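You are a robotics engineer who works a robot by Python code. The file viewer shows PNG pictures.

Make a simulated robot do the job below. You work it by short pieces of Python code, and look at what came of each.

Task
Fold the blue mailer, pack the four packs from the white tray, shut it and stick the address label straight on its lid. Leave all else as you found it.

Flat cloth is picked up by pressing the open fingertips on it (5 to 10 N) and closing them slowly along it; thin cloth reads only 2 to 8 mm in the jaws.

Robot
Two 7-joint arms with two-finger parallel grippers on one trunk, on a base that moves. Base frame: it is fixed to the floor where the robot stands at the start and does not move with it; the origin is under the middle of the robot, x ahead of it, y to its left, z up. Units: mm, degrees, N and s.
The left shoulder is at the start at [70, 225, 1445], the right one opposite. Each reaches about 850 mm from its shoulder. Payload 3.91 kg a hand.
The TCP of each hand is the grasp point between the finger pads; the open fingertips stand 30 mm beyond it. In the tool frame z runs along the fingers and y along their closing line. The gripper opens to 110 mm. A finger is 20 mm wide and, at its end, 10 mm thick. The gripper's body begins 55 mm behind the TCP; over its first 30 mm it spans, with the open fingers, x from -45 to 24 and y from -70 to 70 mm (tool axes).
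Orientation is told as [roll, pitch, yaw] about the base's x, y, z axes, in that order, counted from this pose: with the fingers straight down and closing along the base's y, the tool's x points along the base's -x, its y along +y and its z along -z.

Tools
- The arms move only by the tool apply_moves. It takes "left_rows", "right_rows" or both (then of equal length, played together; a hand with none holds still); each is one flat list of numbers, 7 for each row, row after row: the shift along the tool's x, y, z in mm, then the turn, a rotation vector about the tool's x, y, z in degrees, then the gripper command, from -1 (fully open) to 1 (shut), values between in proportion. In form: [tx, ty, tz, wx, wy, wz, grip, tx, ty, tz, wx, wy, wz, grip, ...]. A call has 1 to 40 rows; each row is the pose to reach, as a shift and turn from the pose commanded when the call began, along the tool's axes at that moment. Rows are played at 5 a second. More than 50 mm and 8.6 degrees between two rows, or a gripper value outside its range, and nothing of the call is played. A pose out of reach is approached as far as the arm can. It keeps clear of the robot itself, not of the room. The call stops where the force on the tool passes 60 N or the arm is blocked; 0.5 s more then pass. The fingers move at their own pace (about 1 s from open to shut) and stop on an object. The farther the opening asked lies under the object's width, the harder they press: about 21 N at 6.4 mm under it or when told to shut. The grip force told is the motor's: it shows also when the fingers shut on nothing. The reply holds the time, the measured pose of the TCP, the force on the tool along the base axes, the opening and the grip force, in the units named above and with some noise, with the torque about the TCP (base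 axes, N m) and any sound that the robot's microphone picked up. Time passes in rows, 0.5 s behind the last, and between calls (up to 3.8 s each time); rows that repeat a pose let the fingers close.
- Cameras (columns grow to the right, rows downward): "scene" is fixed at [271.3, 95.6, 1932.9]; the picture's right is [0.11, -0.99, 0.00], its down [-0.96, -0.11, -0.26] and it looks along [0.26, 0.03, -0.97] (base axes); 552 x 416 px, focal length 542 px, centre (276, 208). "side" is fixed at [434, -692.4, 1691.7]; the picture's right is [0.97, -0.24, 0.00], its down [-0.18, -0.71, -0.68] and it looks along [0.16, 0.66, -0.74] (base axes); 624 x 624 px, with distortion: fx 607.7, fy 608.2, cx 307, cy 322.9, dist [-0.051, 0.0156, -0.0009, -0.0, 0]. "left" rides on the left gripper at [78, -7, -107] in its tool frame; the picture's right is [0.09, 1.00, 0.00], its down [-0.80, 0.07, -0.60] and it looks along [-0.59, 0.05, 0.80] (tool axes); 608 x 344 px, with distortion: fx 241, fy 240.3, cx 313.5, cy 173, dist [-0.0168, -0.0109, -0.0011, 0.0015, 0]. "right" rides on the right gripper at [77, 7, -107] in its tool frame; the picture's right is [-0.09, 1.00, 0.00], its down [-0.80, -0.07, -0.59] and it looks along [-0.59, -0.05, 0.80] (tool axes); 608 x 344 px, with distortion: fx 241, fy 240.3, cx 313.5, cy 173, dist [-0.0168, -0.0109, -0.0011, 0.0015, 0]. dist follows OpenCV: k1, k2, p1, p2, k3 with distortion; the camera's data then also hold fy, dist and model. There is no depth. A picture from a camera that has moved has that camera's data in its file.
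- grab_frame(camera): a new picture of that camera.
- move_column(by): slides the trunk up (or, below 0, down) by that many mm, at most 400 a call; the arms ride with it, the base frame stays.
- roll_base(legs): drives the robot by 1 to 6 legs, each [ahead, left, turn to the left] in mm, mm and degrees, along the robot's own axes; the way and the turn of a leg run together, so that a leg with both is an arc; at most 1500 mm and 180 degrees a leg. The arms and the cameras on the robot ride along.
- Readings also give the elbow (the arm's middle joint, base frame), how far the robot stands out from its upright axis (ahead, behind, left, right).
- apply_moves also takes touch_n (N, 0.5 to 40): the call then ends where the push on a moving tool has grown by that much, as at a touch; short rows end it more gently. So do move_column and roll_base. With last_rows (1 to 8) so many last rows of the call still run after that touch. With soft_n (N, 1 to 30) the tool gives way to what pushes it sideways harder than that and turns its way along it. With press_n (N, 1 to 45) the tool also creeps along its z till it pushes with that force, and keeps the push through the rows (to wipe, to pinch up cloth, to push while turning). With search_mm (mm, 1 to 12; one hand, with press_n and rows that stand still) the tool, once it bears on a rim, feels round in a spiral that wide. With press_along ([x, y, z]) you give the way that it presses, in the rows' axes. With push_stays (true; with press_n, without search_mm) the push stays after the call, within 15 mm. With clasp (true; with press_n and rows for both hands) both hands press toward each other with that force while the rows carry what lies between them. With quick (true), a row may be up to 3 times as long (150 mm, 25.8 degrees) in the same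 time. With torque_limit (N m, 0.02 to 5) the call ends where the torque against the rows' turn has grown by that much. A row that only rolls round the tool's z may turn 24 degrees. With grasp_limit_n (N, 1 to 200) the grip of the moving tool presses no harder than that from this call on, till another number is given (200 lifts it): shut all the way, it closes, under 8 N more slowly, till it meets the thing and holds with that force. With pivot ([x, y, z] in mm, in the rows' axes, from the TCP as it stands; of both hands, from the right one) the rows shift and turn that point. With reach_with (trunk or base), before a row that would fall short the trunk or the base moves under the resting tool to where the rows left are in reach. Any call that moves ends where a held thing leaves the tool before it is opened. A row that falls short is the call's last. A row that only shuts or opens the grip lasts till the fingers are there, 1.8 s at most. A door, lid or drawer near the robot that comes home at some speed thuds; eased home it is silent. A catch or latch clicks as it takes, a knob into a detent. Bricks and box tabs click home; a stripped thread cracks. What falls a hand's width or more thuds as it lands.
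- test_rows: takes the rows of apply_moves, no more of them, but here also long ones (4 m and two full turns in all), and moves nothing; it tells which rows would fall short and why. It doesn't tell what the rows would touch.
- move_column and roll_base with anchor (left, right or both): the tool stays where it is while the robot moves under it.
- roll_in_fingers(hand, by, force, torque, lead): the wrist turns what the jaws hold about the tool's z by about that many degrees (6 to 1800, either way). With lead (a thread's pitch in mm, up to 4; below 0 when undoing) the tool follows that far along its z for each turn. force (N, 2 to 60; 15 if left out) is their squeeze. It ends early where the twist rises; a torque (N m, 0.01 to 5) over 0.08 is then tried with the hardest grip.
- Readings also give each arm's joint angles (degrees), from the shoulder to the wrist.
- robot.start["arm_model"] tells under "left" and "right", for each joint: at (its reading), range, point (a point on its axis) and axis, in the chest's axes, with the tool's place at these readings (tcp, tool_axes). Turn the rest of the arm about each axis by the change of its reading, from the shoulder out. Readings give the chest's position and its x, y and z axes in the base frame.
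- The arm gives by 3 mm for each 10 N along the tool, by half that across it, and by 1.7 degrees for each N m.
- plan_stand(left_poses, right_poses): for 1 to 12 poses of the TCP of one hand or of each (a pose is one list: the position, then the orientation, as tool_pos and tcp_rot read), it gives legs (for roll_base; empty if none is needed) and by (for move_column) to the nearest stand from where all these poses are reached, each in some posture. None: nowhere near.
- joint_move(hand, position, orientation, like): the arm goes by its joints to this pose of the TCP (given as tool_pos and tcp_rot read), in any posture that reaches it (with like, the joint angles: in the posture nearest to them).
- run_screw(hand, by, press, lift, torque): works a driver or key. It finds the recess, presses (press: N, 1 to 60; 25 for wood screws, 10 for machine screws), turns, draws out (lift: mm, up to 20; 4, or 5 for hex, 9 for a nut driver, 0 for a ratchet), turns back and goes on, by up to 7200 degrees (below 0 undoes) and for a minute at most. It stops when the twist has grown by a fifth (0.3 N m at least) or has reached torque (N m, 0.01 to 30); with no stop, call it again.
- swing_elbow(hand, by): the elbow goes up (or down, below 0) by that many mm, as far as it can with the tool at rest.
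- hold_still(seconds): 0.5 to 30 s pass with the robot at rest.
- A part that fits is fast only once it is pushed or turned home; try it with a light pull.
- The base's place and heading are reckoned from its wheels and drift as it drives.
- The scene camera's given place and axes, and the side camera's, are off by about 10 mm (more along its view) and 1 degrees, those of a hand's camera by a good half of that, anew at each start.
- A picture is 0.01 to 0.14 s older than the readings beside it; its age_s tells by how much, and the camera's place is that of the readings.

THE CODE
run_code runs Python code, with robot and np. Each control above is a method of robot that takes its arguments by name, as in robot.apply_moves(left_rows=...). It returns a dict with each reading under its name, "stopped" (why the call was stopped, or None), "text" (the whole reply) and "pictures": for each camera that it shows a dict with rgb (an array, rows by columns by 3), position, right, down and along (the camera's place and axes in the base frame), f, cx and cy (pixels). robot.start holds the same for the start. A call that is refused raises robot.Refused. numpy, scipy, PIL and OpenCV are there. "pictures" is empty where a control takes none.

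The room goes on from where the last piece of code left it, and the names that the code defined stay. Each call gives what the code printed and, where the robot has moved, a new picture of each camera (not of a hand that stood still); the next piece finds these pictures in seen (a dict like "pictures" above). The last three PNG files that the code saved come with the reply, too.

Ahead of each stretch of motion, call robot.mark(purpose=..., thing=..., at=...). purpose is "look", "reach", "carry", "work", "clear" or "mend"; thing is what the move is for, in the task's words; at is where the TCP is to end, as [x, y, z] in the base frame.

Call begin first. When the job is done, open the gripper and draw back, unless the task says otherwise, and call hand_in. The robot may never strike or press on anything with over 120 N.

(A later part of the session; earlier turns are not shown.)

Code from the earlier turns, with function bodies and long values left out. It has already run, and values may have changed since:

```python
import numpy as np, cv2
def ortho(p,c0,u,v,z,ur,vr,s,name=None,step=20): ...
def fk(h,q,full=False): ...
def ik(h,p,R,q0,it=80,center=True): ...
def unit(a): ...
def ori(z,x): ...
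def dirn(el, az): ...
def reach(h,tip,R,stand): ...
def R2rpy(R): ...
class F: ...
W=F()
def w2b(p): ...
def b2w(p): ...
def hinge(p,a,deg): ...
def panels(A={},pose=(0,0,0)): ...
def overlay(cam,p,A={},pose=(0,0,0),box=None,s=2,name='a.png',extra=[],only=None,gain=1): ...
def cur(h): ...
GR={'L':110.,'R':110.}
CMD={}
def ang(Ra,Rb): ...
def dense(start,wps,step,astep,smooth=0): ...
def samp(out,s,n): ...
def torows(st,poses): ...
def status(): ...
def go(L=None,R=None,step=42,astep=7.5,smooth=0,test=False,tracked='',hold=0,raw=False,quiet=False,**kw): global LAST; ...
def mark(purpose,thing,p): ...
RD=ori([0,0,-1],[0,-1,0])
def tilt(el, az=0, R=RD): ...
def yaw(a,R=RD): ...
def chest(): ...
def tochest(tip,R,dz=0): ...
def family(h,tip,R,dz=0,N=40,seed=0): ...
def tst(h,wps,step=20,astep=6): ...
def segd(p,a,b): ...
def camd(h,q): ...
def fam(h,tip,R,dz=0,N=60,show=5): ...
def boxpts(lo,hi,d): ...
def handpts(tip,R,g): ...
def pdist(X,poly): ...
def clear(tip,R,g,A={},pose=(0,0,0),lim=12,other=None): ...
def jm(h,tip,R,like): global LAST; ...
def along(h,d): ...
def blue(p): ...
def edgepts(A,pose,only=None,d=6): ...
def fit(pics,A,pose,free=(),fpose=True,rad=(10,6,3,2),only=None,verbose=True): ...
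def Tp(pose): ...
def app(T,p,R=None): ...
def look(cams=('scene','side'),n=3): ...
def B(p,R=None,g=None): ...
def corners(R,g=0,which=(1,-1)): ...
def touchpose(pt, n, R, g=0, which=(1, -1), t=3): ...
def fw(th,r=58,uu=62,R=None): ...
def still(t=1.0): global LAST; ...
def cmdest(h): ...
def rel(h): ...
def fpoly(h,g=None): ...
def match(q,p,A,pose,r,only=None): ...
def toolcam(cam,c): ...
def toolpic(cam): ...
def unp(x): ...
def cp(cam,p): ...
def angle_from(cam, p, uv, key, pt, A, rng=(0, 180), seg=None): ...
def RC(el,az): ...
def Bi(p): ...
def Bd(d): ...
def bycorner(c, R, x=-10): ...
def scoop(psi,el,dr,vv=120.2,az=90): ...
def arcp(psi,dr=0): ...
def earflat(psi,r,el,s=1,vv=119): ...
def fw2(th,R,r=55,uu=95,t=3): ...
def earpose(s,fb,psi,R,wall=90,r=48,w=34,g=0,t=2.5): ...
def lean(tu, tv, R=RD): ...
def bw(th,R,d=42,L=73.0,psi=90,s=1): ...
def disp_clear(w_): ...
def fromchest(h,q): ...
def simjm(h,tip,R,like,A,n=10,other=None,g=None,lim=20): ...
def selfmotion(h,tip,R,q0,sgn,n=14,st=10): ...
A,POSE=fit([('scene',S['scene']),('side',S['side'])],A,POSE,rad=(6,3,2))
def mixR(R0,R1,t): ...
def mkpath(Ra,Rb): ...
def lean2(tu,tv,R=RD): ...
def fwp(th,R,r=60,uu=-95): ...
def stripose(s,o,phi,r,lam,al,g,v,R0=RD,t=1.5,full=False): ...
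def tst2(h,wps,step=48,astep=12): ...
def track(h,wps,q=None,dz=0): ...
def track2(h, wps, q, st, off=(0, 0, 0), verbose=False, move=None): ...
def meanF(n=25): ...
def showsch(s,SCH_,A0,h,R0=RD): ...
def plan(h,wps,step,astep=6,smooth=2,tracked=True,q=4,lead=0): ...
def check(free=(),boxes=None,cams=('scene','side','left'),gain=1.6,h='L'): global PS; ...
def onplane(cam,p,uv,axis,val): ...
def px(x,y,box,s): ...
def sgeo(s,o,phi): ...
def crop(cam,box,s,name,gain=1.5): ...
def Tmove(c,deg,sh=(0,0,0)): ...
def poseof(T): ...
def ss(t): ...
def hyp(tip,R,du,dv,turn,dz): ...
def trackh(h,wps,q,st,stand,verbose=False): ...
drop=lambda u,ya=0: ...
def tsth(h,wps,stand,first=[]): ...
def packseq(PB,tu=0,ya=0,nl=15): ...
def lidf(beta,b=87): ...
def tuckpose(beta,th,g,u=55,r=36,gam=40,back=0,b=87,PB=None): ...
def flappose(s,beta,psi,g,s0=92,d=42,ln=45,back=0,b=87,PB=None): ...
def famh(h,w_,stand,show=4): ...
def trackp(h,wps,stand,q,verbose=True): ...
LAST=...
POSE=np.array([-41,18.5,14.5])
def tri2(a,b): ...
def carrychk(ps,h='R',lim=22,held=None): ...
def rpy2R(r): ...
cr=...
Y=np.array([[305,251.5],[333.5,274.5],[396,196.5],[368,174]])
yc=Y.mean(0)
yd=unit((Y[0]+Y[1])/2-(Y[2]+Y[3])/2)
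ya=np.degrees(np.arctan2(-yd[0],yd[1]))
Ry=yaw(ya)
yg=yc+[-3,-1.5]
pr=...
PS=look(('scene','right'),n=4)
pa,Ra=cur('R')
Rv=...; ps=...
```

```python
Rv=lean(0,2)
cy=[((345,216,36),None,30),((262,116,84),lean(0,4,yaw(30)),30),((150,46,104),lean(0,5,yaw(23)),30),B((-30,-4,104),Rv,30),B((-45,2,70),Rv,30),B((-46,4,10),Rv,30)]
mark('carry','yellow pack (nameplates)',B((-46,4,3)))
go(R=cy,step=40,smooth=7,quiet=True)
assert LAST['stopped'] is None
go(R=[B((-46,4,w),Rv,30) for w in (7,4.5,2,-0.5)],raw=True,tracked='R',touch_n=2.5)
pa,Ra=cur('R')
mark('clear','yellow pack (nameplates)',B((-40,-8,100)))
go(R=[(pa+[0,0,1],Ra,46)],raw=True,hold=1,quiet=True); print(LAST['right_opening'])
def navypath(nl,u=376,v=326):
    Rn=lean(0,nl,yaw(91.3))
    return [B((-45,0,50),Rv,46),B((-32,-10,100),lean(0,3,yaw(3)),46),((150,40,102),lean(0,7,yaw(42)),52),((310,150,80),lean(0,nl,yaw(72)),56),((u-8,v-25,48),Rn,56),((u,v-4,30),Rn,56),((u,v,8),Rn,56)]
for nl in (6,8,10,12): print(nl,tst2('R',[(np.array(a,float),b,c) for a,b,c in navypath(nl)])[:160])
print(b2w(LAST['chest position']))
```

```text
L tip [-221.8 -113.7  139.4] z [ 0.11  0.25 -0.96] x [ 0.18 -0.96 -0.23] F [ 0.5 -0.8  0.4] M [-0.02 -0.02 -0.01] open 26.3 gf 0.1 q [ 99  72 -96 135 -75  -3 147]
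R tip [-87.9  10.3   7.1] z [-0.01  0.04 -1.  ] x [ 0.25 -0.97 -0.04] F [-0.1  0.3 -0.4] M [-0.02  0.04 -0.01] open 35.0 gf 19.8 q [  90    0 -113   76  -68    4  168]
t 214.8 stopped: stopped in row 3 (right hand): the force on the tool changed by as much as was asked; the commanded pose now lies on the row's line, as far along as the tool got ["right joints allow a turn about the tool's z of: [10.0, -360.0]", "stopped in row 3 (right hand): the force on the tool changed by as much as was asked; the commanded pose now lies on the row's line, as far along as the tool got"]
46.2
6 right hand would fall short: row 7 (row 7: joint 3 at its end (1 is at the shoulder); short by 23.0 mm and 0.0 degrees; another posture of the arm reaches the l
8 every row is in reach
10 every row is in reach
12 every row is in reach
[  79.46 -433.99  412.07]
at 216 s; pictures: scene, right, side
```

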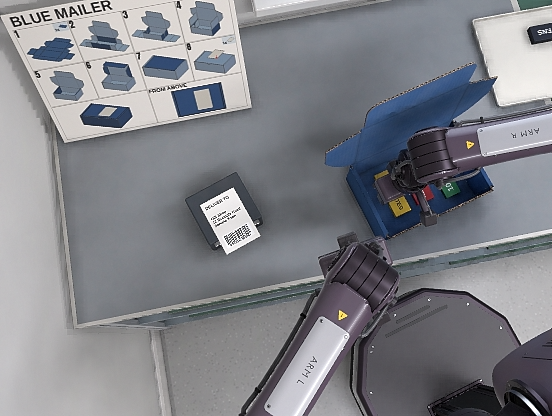

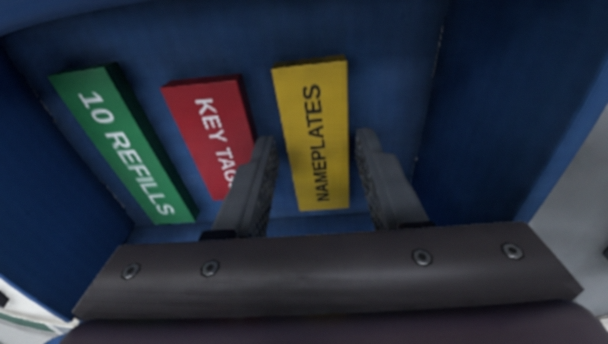

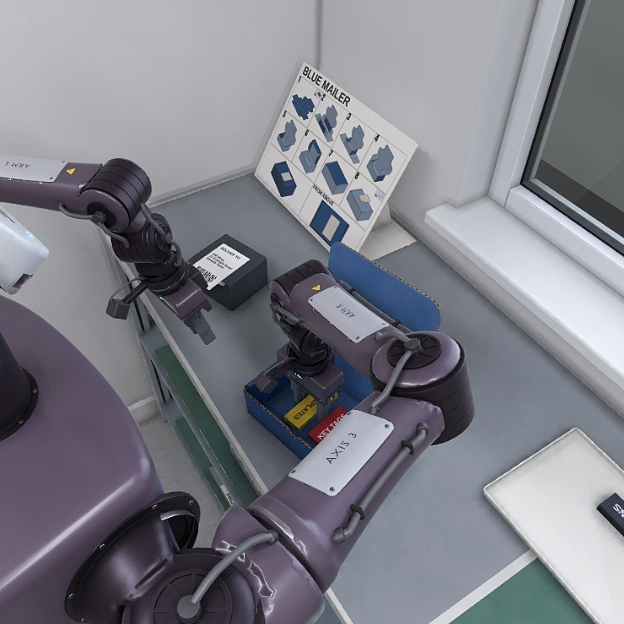

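```python
pn=navypath(9)
ps=go(R=pn[:-1],step=40,smooth=7,test=True,tracked='R'); carrychk(ps,lim=14)
mark('reach','dark pack (2 pens)',(376,326,8))
go(R=pn[:-1],step=40,smooth=7,tracked='R')
PS=look(('scene','right'),n=4); ortho(cp('right',PS['right']),W.o,W.R[:,0],W.R[:,1],W.o[2]+15,(270,490),(240,410),5,'a.png');
```

```text
rows 18 every row is in reach
[-85.   7.  47.] 46 {'hands': 77.0}
[-74.   3.  84.] 46 {'hands': 65.0}
[-45.   5. 100.] 47 {'hands': 85.0}
[ -6.  12. 101.] 48 {'hands': 121.0}
[ 32.  19. 101.] 49 {'hands': 158.0}
[ 71.  26. 101.] 50 {'hands': 192.0}
[109.  33. 102.] 51 {'hands': 228.0}
[147.  40. 102.] 52 {'hands': 265.0}
[180.  61.  98.] 53 {'hands': 303.0}
[212.  83.  93.] 54 {'hands': 341.0}
[244. 105.  89.] 54 {'hands': 381.0}
[276. 127.  85.] 55 {'hands': 421.0}
[307. 149.  80.] 56 {'hands': 462.0}
[323. 184.  73.] 56 {'hands': 494.0}
[337. 220.  65.] 56 {'hands': 525.0}
[351. 256.  58.] 56 {'hands': 558.0}
[364. 291.  50.] 56 {'hands': 592.0}
[376. 322.  30.] 56 {'hands': 620.0}
L tip [-219.7 -114.3  140.2] z [ 0.11  0.25 -0.96] x [ 0.18 -0.96 -0.23] F [-0.1 -0.5 -0.3] M [0.   0.01 0.01] open 26.3 gf 0.1 q [ 99  72 -96 135 -75  -3 146]
R tip [378.3 321.4  29.6] z [ 0.    0.15 -0.99] x [1.   0.02 0.  ] F [-0.7 -0.7 -0.2] M [-0.02 -0.05  0.03] open 55.4 gf 0.1 q [  88   31 -131   26  -56   33   23]
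t 221.4 stopped: None ["right joints allow a turn about the tool's z of: [150.0, -210.0]"]
at 221 s; pictures: scene, right, side, a.png
```

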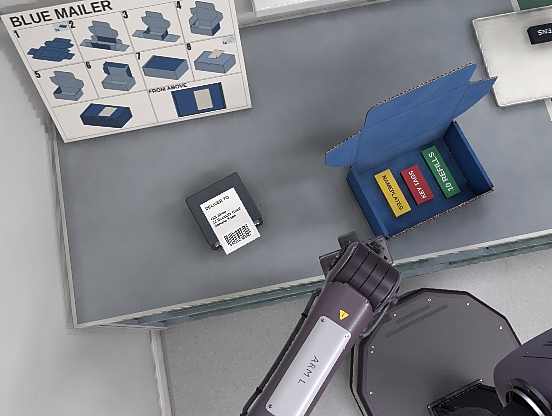

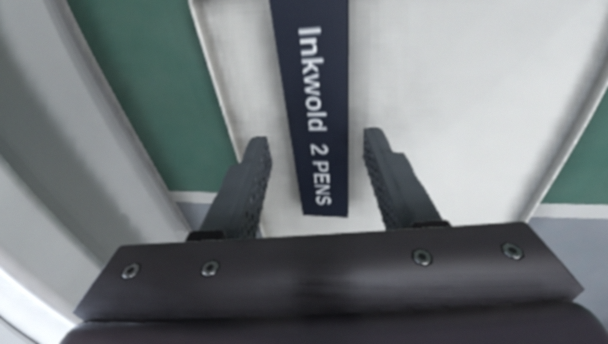

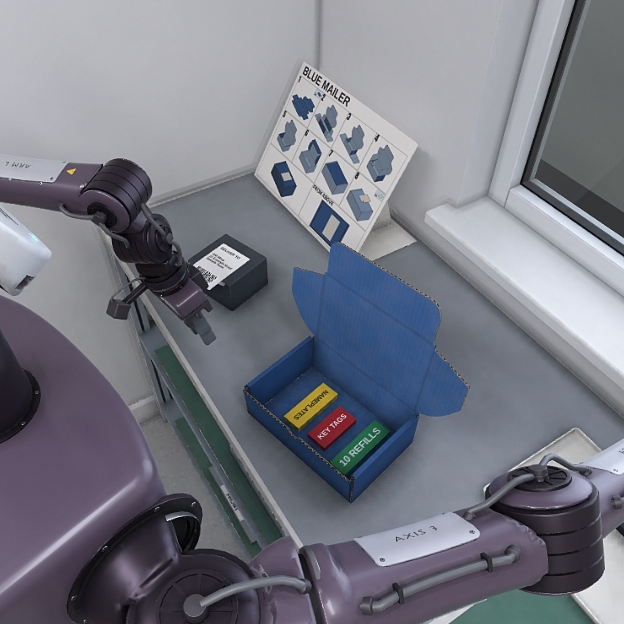

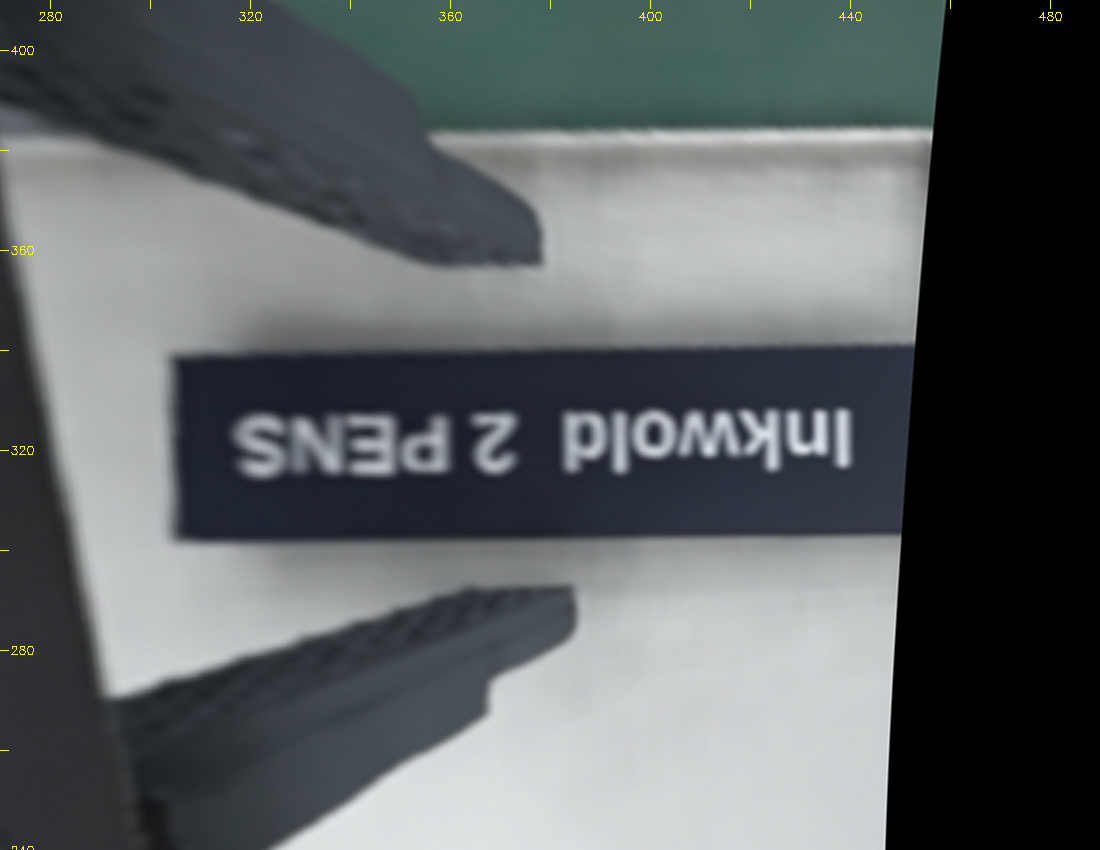

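```python
Rn=lean(0,9,yaw(91))
go(R=[((378.5,322,17),Rn,54),((378.5,322.7,8.3),Rn,54)],raw=True,quiet=True); print(cur('R')[0],LAST['right_force'],LAST['stopped'])
go(R=[(CMD['R'][0],Rn,30)],raw=True,hold=1,tracked='R')
Rv=lean(0,9,yaw(90))
cn=[((376,312,40),None,30),((300,140,84),lean(0,9,yaw(95)),30),((170,50,108),lean(-1,9,yaw(101)),30),B((20,-4,108),Rv,30),B((9,2,76),Rv,30),B((8,6,27),Rv,30)]
ps=go(R=cn,step=40,smooth=7,test=True); carrychk(ps,lim=22)
```

```text
[378.19 322.45   7.14] [0.0, -0.4, -0.1] None
L tip [-220.  -114.1  140.1] z [ 0.11  0.25 -0.96] x [ 0.18 -0.96 -0.23] F [-0.2  0.2 -0.7] M [-0.03 -0.    0.03] open 26.3 gf 0.1 q [ 99  72 -96 135 -75  -3 146]
R tip [378.9 323.3   7.6] z [-0.    0.15 -0.99] x [1.   0.02 0.  ] F [ 0.8 -0.9  0.5] M [ 0.01  0.02 -0.02] open 38.7 gf 18.2 q [  83   27 -134   19  -53   37   25]
t 223.3 stopped: None ['left_mean force: [0.1, -0.13, 0.03]', 'right_mean force: [-0.15, -0.08, 0.48]', "right joints allow a turn about the tool's z of: [150.0, -210.0]"]
rows 17 every row is in reach
[373. 306.  41.] 30 {'hands': 607.0}
[358. 272.  50.] 30 {'hands': 575.0}
[343. 237.  59.] 30 {'hands': 543.0}
[328. 203.  68.] 30 {'hands': 513.0}
[313. 168.  77.] 30 {'hands': 483.0}
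[294. 136.  85.] 30 {'hands': 453.0}
[263. 114.  91.] 30 {'hands': 416.0}
[231.  92.  97.] 30 {'hands': 379.0}
[200.  71. 102.] 30 {'hands': 342.0}
[167.  50. 108.] 30 {'hands': 306.0}
[129.  44. 108.] 30 {'hands': 269.0}
[ 91.  37. 108.] 30 {'hands': 233.0}
[ 53.  31. 108.] 30 {'hands': 197.0}
[ 15.  25. 108.] 30 {'hands': 161.0}
[-22.  20. 102.] 30 {'hands': 127.0}
[-33.  23.  66.] 30 {'hands': 121.0}
[-35.  26.  27.] 30 {'hands': 124.0}
at 223 s; pictures: scene, right, side
```

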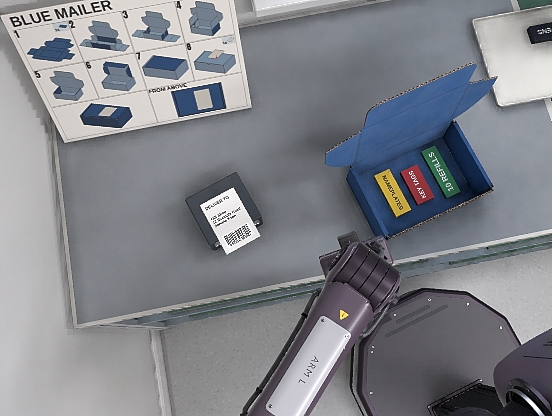

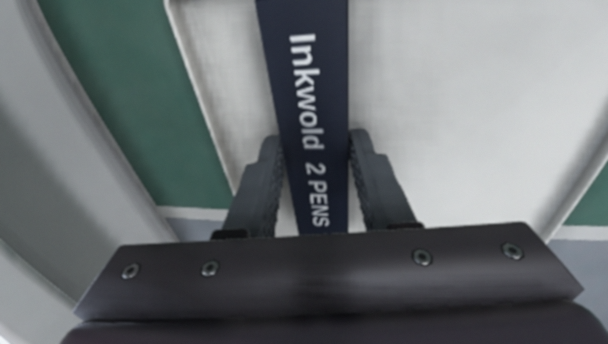

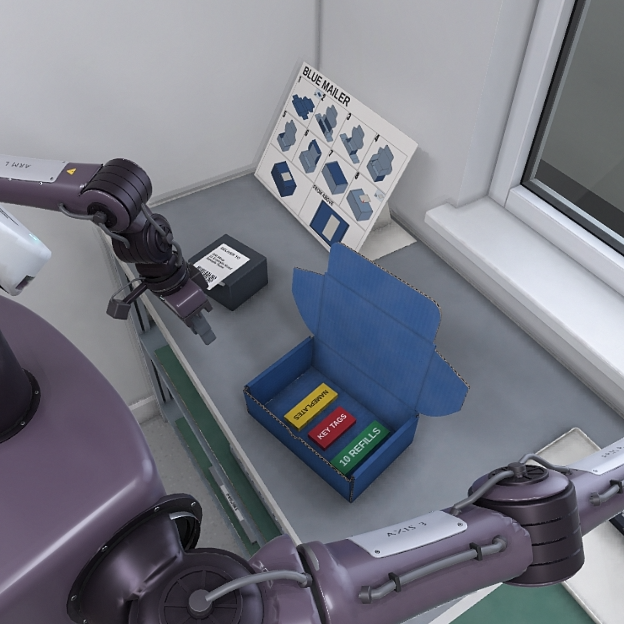

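```python
mark('carry','dark pack (2 pens)',B((8,6,18)))
go(R=cn,step=38,smooth=7)
assert LAST['stopped'] is None and LAST['right_opening']>33
go(R=[B((8,6,w),Rv,30) for w in (24,21.5,19,16.5,14)],raw=True,tracked='R',touch_n=2.5)
```

```text
L tip [-221.7 -113.9  139.4] z [ 0.11  0.25 -0.96] x [ 0.18 -0.96 -0.23] F [0.4 0.1 0.2] M [-0.01 -0.02  0.02] open 26.3 gf 0.0 q [ 99  72 -97 135 -75  -3 146]
R tip [-37.7  30.8  29. ] z [-0.04  0.16 -0.99] x [0.97 0.24 0.  ] F [ 0.7  0.4 -1. ] M [-0.02 -0.   -0.02] open 38.7 gf 17.5 q [  98    9 -117   92  -63   -2   84]
t 227.9 stopped: None ["right joints allow a turn about the tool's z of: [100.0, -270.0]"]
L tip [-221.7 -113.9  139.2] z [ 0.11  0.25 -0.96] x [ 0.18 -0.96 -0.23] F [ 0.  -0.6  0.4] M [ 0.01  0.01 -0.03] open 26.3 gf 0.1 q [ 99  72 -97 135 -75  -3 146]
R tip [-38.9  29.9  18.5] z [-0.04  0.16 -0.99] x [0.97 0.24 0.  ] F [-0.1 -0.8 -0.8] M [ 0.02 -0.02  0.  ] open 38.7 gf 17.7 q [  97    9 -118   91  -62   -3   84]
t 229.5 stopped: stopped in row 5 (right hand): the force on the tool changed by as much as was asked; the commanded pose now lies on the row's line, as far along as the tool got ["right joints allow a turn about the tool's z of: [100.0, -270.0]", "stopped in row 5 (right hand): the force on the tool changed by as much as was asked; the commanded pose now lies on the row's line, as far along as the tool got"]
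at 230 s; pictures: scene, right, side
```

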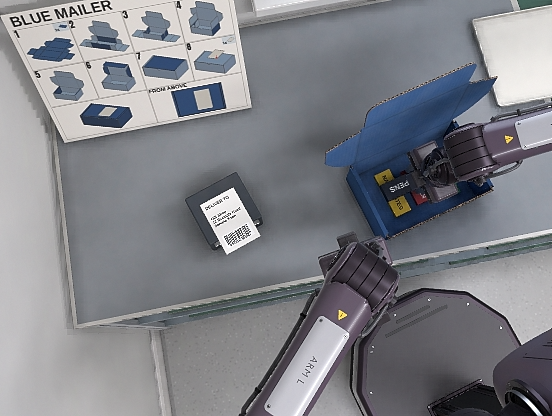

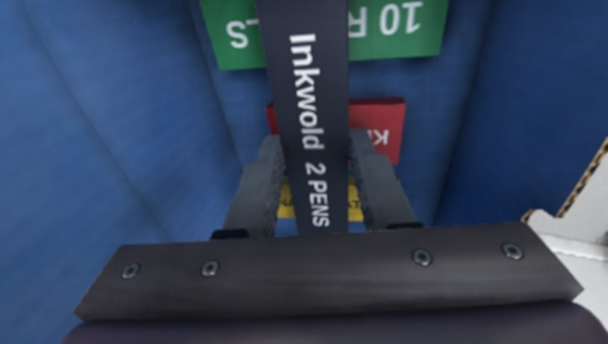

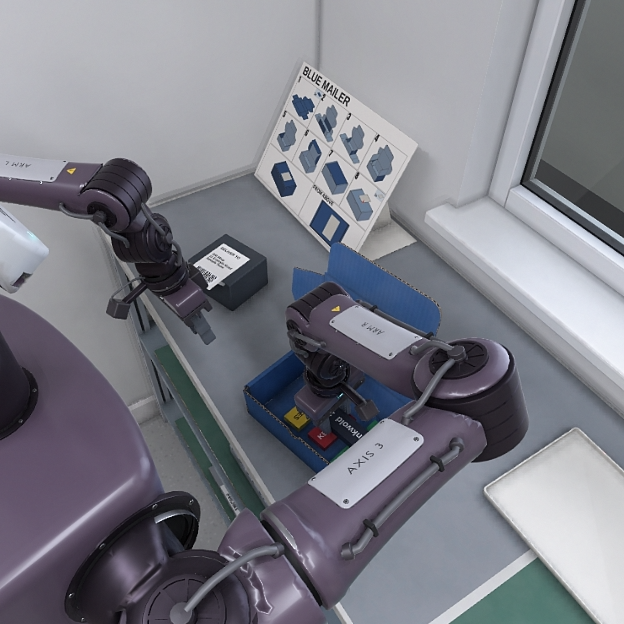

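```python
pa,Ra=cur('R')
mark('clear','dark pack (2 pens)',B((60,-12,104)))
go(R=[(pa+[0,0,1.5],Ra,52)],raw=True,hold=1,quiet=True); print(LAST['right_opening'])
pr=[B((6,3,55),Rv,52),B((20,-6,95),lean(3,8,yaw(90)),44),B((70,-12,106),lean(12,6,yaw(90)),32)]
ps=go(R=pr,step=36,smooth=7,test=True,tracked='R'); carrychk(ps,lim=20)
go(R=pr,step=36,smooth=7,tracked='R',quiet=True)
mark('reach','tuck flap of the lid',B((70,-12,326)))
LAST=robot.move_column(by=220,anchor='left'); status()
A2,P2=check(('b','l','f','t','dL','dR'),cams=('scene','side','left'),boxes={'scene':((290,50,552,280),4.4),'side':((190,230,500,520),3.6),'left':((0,0,450,240),2.6)},h='R')
A3,P3=fit([('left',PS['left'])],A2,P2,rad=(6,4,3,2)); A4,P4=fit([('right',PS['right'])],A2,P2,rad=(6,4,3,2))
```

```text
52.7
rows 4 every row is in reach
[-36.  24.  53.] 52 {'hands': 123.0}
[-25.  19.  83.] 46 {'hands': 131.0}
[-0. 20. 99.] 39 {'hands': 165.0}
[ 30.  24. 106.] 32 {'hands': 203.0}
L tip [-221.3 -114.3  138.9] z [ 0.11  0.25 -0.96] x [ 0.18 -0.96 -0.23] F [ 0.4 -0.  -0.7] M [-0.04 -0.03  0.  ] open 26.3 gf 0.1 q [  72   62 -114  114  -38  -24  123]
R tip [ 32.3  23.2 325.1] z [-0.23  0.04 -0.97] x [ 0.94  0.27 -0.21] F [-0.6 -0.2  0.3] M [0.02 0.03 0.01] open 31.4 gf 0.1 q [ 106   36 -113  112  -60    4   76]
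t 235.6 stopped: None []
pose [-40.71  21.58  14.37] {'b': 86.5, 'l': -2.4, 'f': 85.7, 't': 1.2, 'dL': 0.9, 'dR': 1.8} n [501, 135] med 0.5
pose [-41.55  14.83  14.53] {} n [479] med 1.14
pose [-39.74  18.96  14.93] {} n [229] med 1.35
at 236 s; pictures: scene, right, side, a.png, b.png, c.png
```

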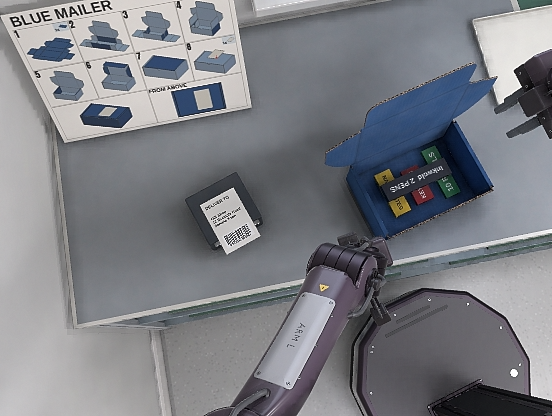

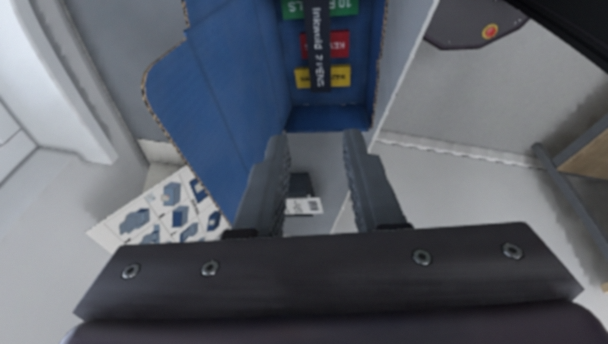

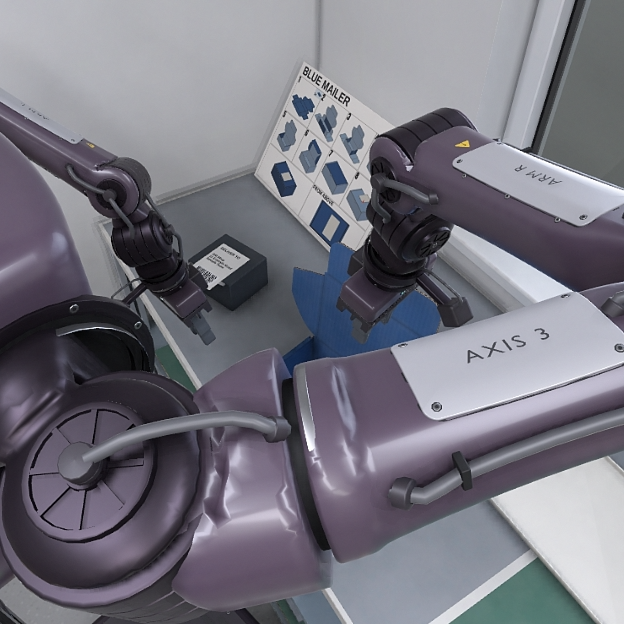

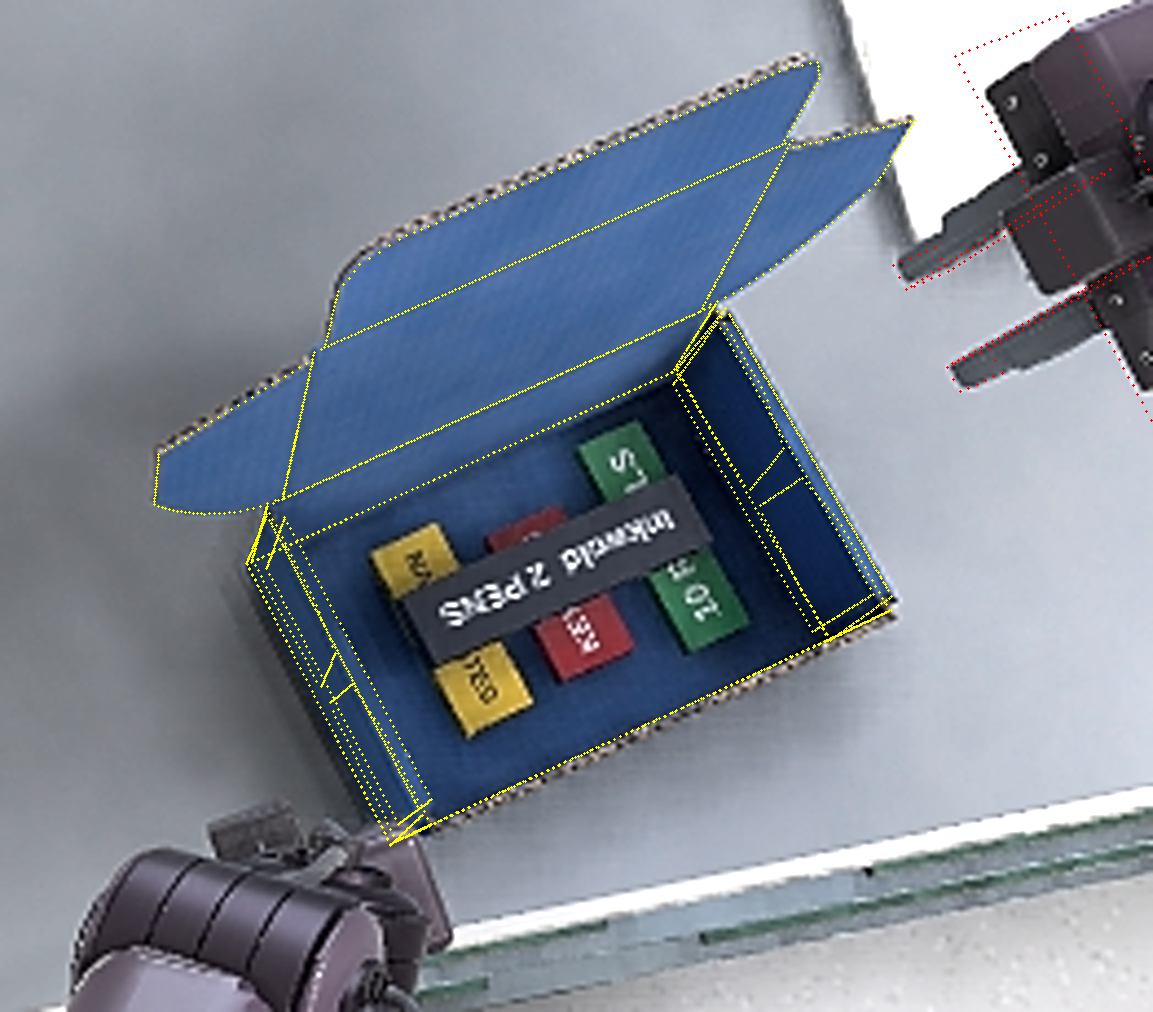

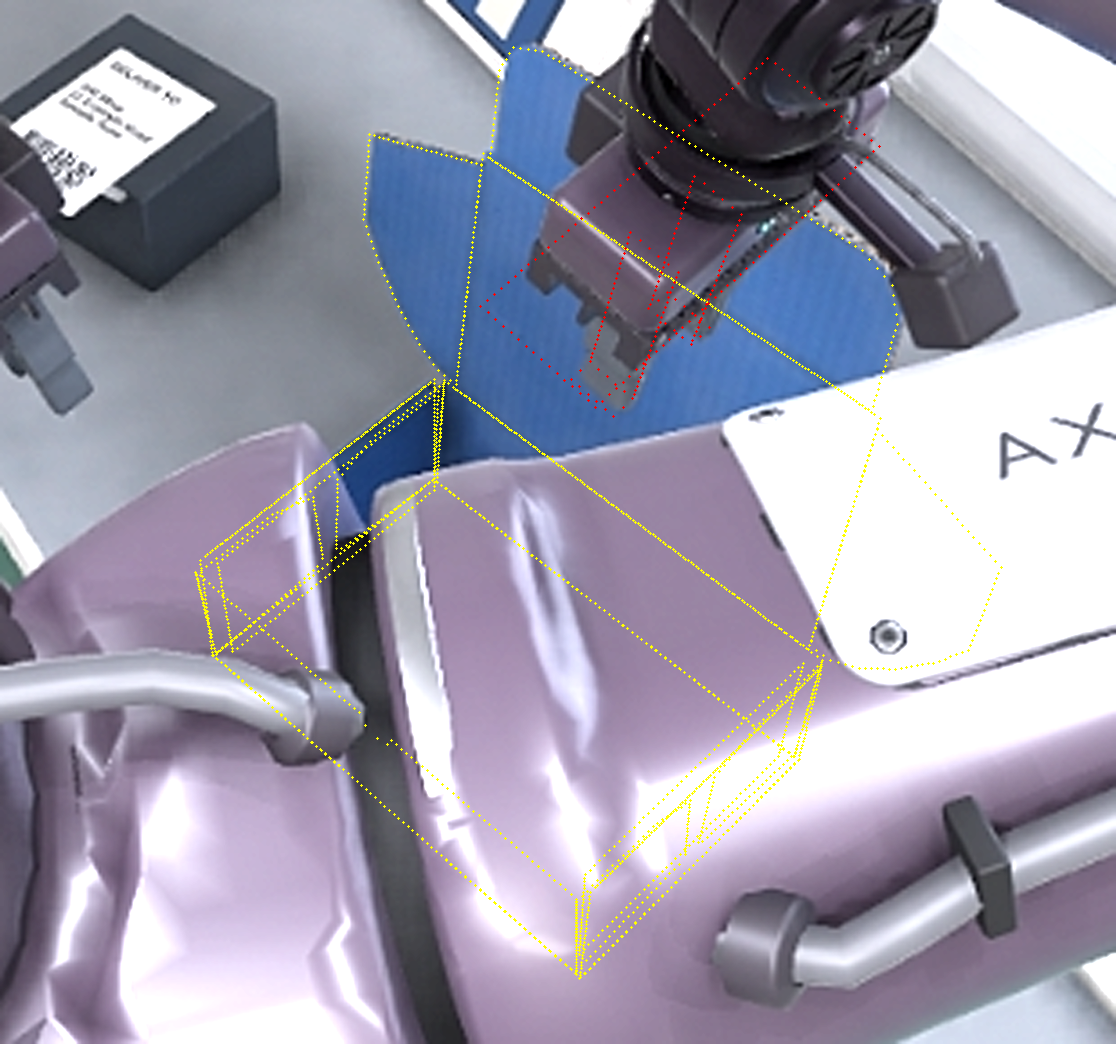

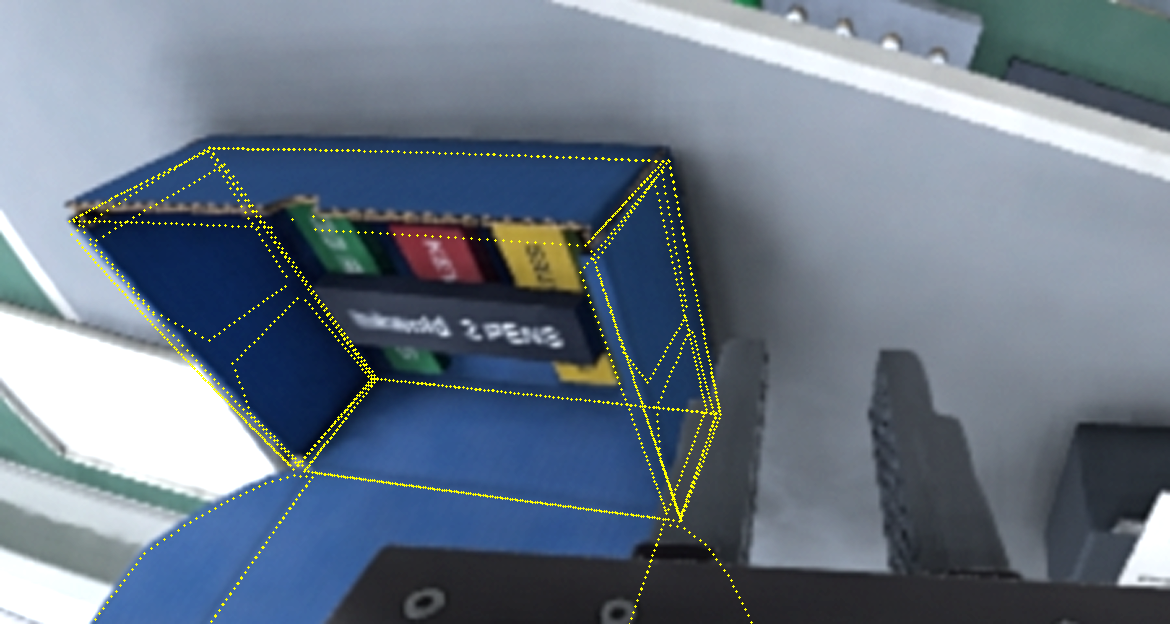

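```python
A2,P2=check(free=('l',),cams=('scene','side','right'),h='R')
print(A2,P2)
print(cur('R'),cur('L'),GR)
pre=tuckpose(95.8,0,30,back=75); on=tuckpose(95.8,0,30)
print(pre,on)
print(clear(*pre,A,POSE),clear(*on,A,POSE))
```

```text
pose [-40.97  21.22  14.26] {'l': -2.2} n [497, 143] med 0.59
{'f': np.float64(86.29207876764556), 'ebR': 90, 'efR': 90, 'efL': 90, 'b': np.float64(86.5750987073424), 'l': np.float64(-2.154609195849656), 'ebL': 90, 'oL': 90, 'rL': 90, 'iL': 90, 'oR': 90, 'rR': 90, 'iR': 90} [-40.97  21.22  14.26]
(array([ 32.25,  23.2 , 325.1 ]), array([[ 0.94,  0.25, -0.23],
       [ 0.27, -0.96,  0.04],
       [-0.21, -0.1 , -0.97]])) (array([-221.28, -114.3 ,  138.92]), array([[ 0.18, -0.98,  0.11],
       [-0.96, -0.14,  0.25],
       [-0.23, -0.15, -0.96]])) {'L': np.float64(26.0), 'R': np.float64(32.0)}
(array([ 32.49, 146.56, 318.6 ]), array([[ 0.76,  0.25, -0.6 ],
       [ 0.13, -0.96, -0.24],
       [-0.64,  0.1 , -0.76]]), 30) (array([-12.73, 128.87, 261.44]), array([[ 0.76,  0.25, -0.6 ],
       [ 0.13, -0.96, -0.24],
       [-0.64,  0.1 , -0.76]]), 30)
{} {}
at 236 s; pictures: a.png, b.png, c.png
```

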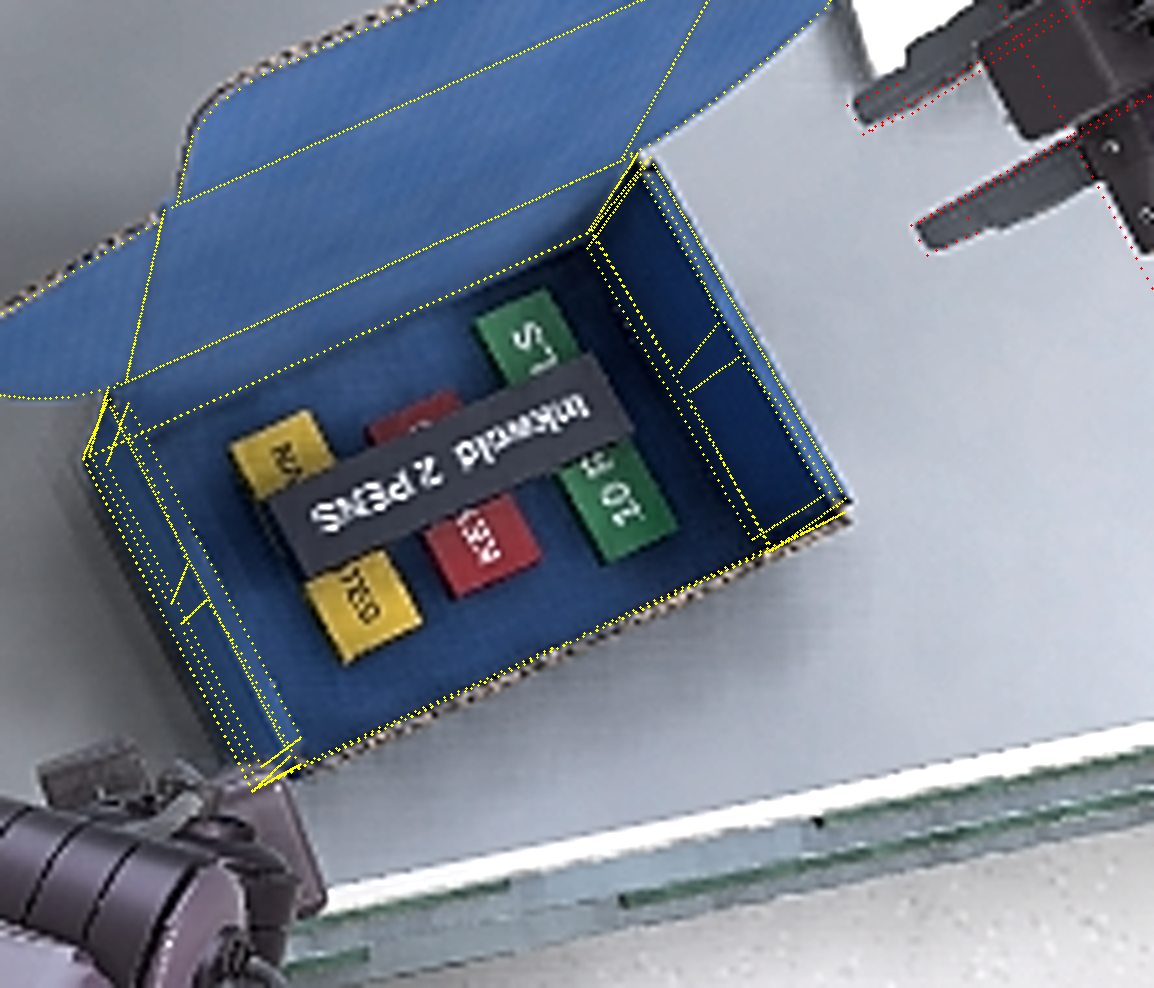

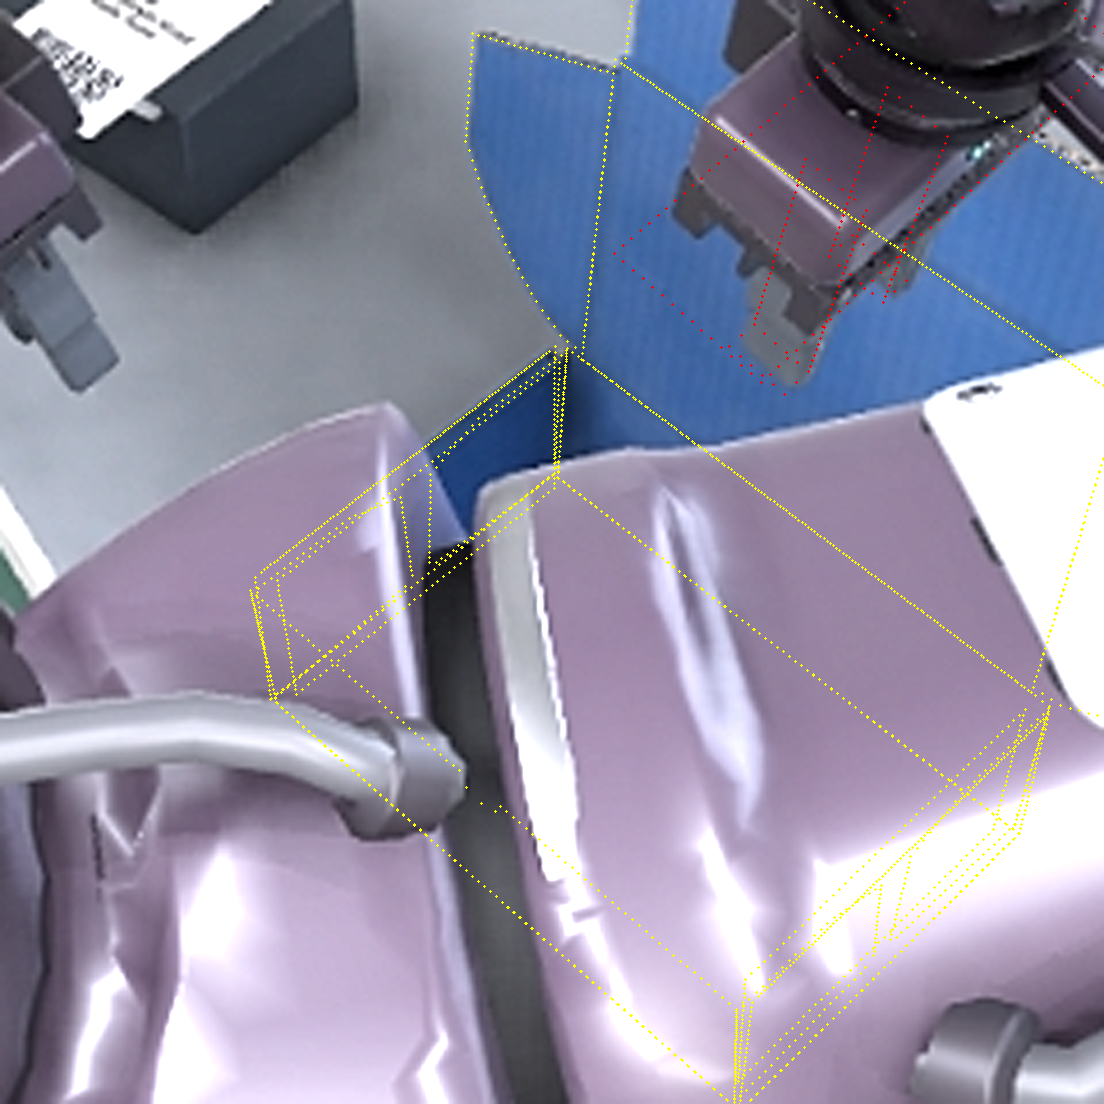

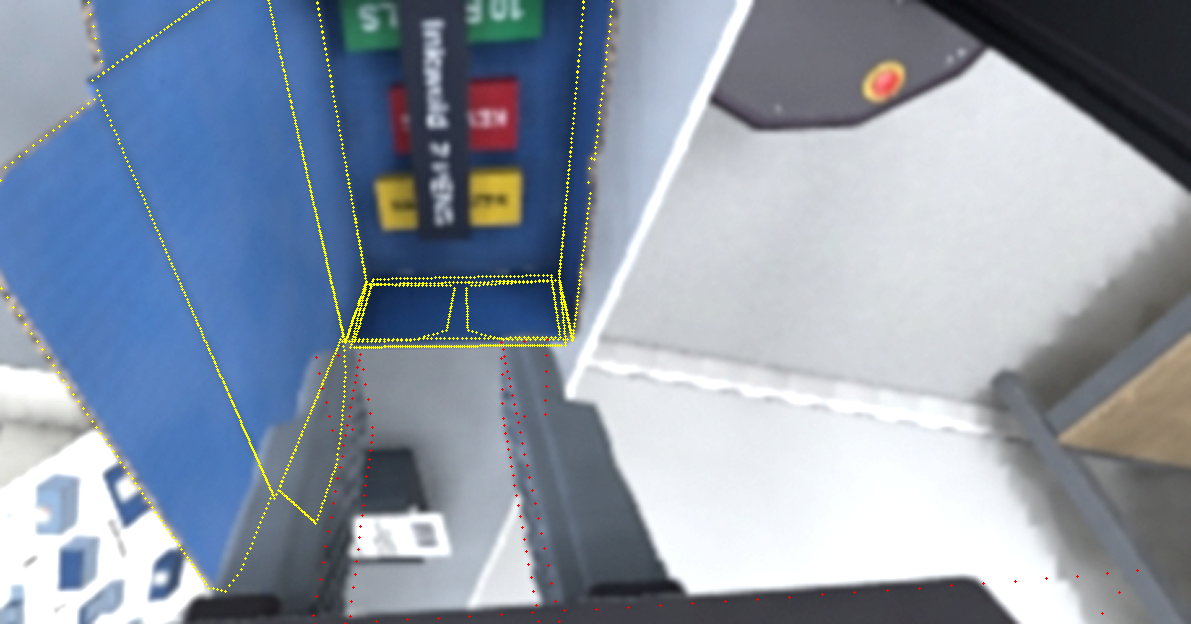

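```python
POSE=np.array([-41,19.5,14.4])
def tk(th):
    b=96-14*ss(min(th/32,1))-4*max(0,(th-32)/63)
    return b
seq=[tuckpose(95.8,0,30,back=75),tuckpose(95.8,0,30)]+[tuckpose(tk(t),t,0) for t in (15,30,45,60,75,95)]+[tuckpose(82,72,0),tuckpose(87,50,0),tuckpose(87,50,30,back=70)]
print(tst2('R',seq))
print(track('R',seq))
for s_,t in zip(seq[2:8],(15,30,45,60,75,95)):
    A_=dict(A); A_['t']=t; A_['l']=180-86.6-tk(t); print(t,tk(t),np.round(s_[0]),clear(*s_,A_,POSE,lim=15,other=(*cur('L'),GR['L'])))
```

```text
every row is in reach
[103. 106. 319.] [  94   37 -113   72  -45   43   51] 0.0 0.0 178
[ 55. 100. 261.] [  86   31 -112   69  -40   37   53] 0.0 0.0 179
[ 55.  71. 261.] [  85   46 -111   95  -26   11   46] 0.0 0.0 177
[ 55.  39. 253.] [  77   55 -116  110   -3  -10   24] 0.0 0.0 159
[ 55.  29. 246.] [  69   55 -120  111   20  -14    2] 0.0 0.0 152
[ 55.  22. 237.] [  59   50 -123  104   43  -11  -16] 0.0 0.0 155
[ 55.  17. 226.] [  49   42 -124   92   61   -3  -28] 0.0 0.0 164
[ 55.  16. 213.] [  37   29 -119   64   80   10  -31] 0.0 0.0 174
[ 55.  25. 231.] [  53   45 -124   97   55   -6  -24] 0.0 0.0 161
[ 55.  44. 248.] [  71   54 -120  108   17  -13    5] 0.0 0.0 153
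[100.   2. 280.] [  74   68 -123  120   16  -11    0] 0.0 0.0 155
[  74.11   68.24 -122.84  120.44   15.54  -10.63    0.45]
15 89.6553955078125 [ -5. 102. 261.] {'fp-t': 0.6, 'fm-t': 0.6, 'hands': 249.0}
30 82.1572265625 [  3.  71. 253.] {'fp-t': 0.5, 'fm-t': 0.5, 'hands': 230.0}
45 81.17460317460318 [  5.  61. 246.] {'fp-t': 0.4, 'fm-t': 0.4, 'hands': 225.0}
60 80.22222222222223 [  7.  54. 237.] {'fp-t': 0.2, 'fm-t': 0.2, 'hands': 223.0}
75 79.26984126984127 [  8.  50. 226.] {'fp-t': 0.0, 'fm-t': 0.0, 'hands': 222.0}
95 78.0 [  8.  48. 213.] {'fp-t': 0.2, 'fm-t': 0.2, 'hands': 221.0}
at 236 s; pictures: scene, side
```

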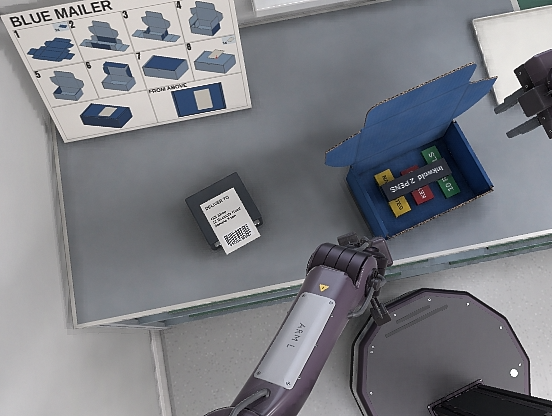

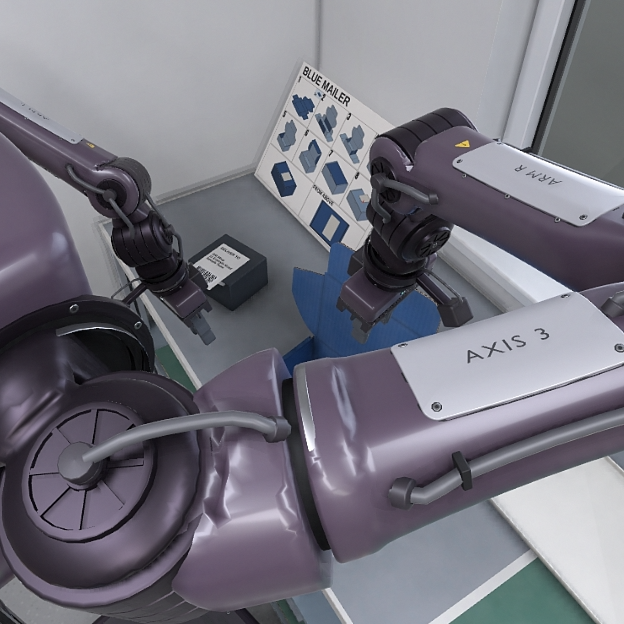

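```python
pre=tuckpose(95.8,0,32,back=72)
ps=go(R=[(pre[0]+np.array([0,0,4]),pre[1],32)],test=True)
print([clear(*p,A,POSE,lim=15) for p in ps['R']])
mark('reach','mailer tuck flap',tuckpose(95.8,0,32)[0])
go(R=[(pre[0]+np.array([0,0,4]),pre[1],32)],step=34)
PS=look(('scene','side','right'),n=4)
overlay('right',PS['right'],A,POSE,box=(100,0,560,344),s=2.6,name='a.png',gain=1.3,extra=fpoly('R'))
overlay('side',PS['side'],A,POSE,box=(260,160,520,420),s=4,name='b.png',gain=1.3,extra=fpoly('R'))
```

```text
rows 5 every row is in reach
[{}, {}, {}, {}, {}]
L tip [-221.8 -115.2  139.1] z [ 0.11  0.25 -0.96] x [ 0.18 -0.96 -0.23] F [ 0.3 -0.2  0. ] M [-0.04 -0.01  0.  ] open 26.3 gf 0.0 q [  71   62 -114  114  -37  -24  123]
R tip [ 26.9 145.2 320.3] z [-0.61 -0.23 -0.76] x [ 0.76  0.13 -0.64] F [-0.7  0.6 -0.6] M [0.03 0.   0.02] open 31.4 gf 0.0 q [  93   38 -111   74  -46   40   51]
t 237.8 stopped: None ["right joints allow a turn about the tool's z of: [140.0, -250.0]"]
at 238 s; pictures: scene, right, side, a.png, b.png
```

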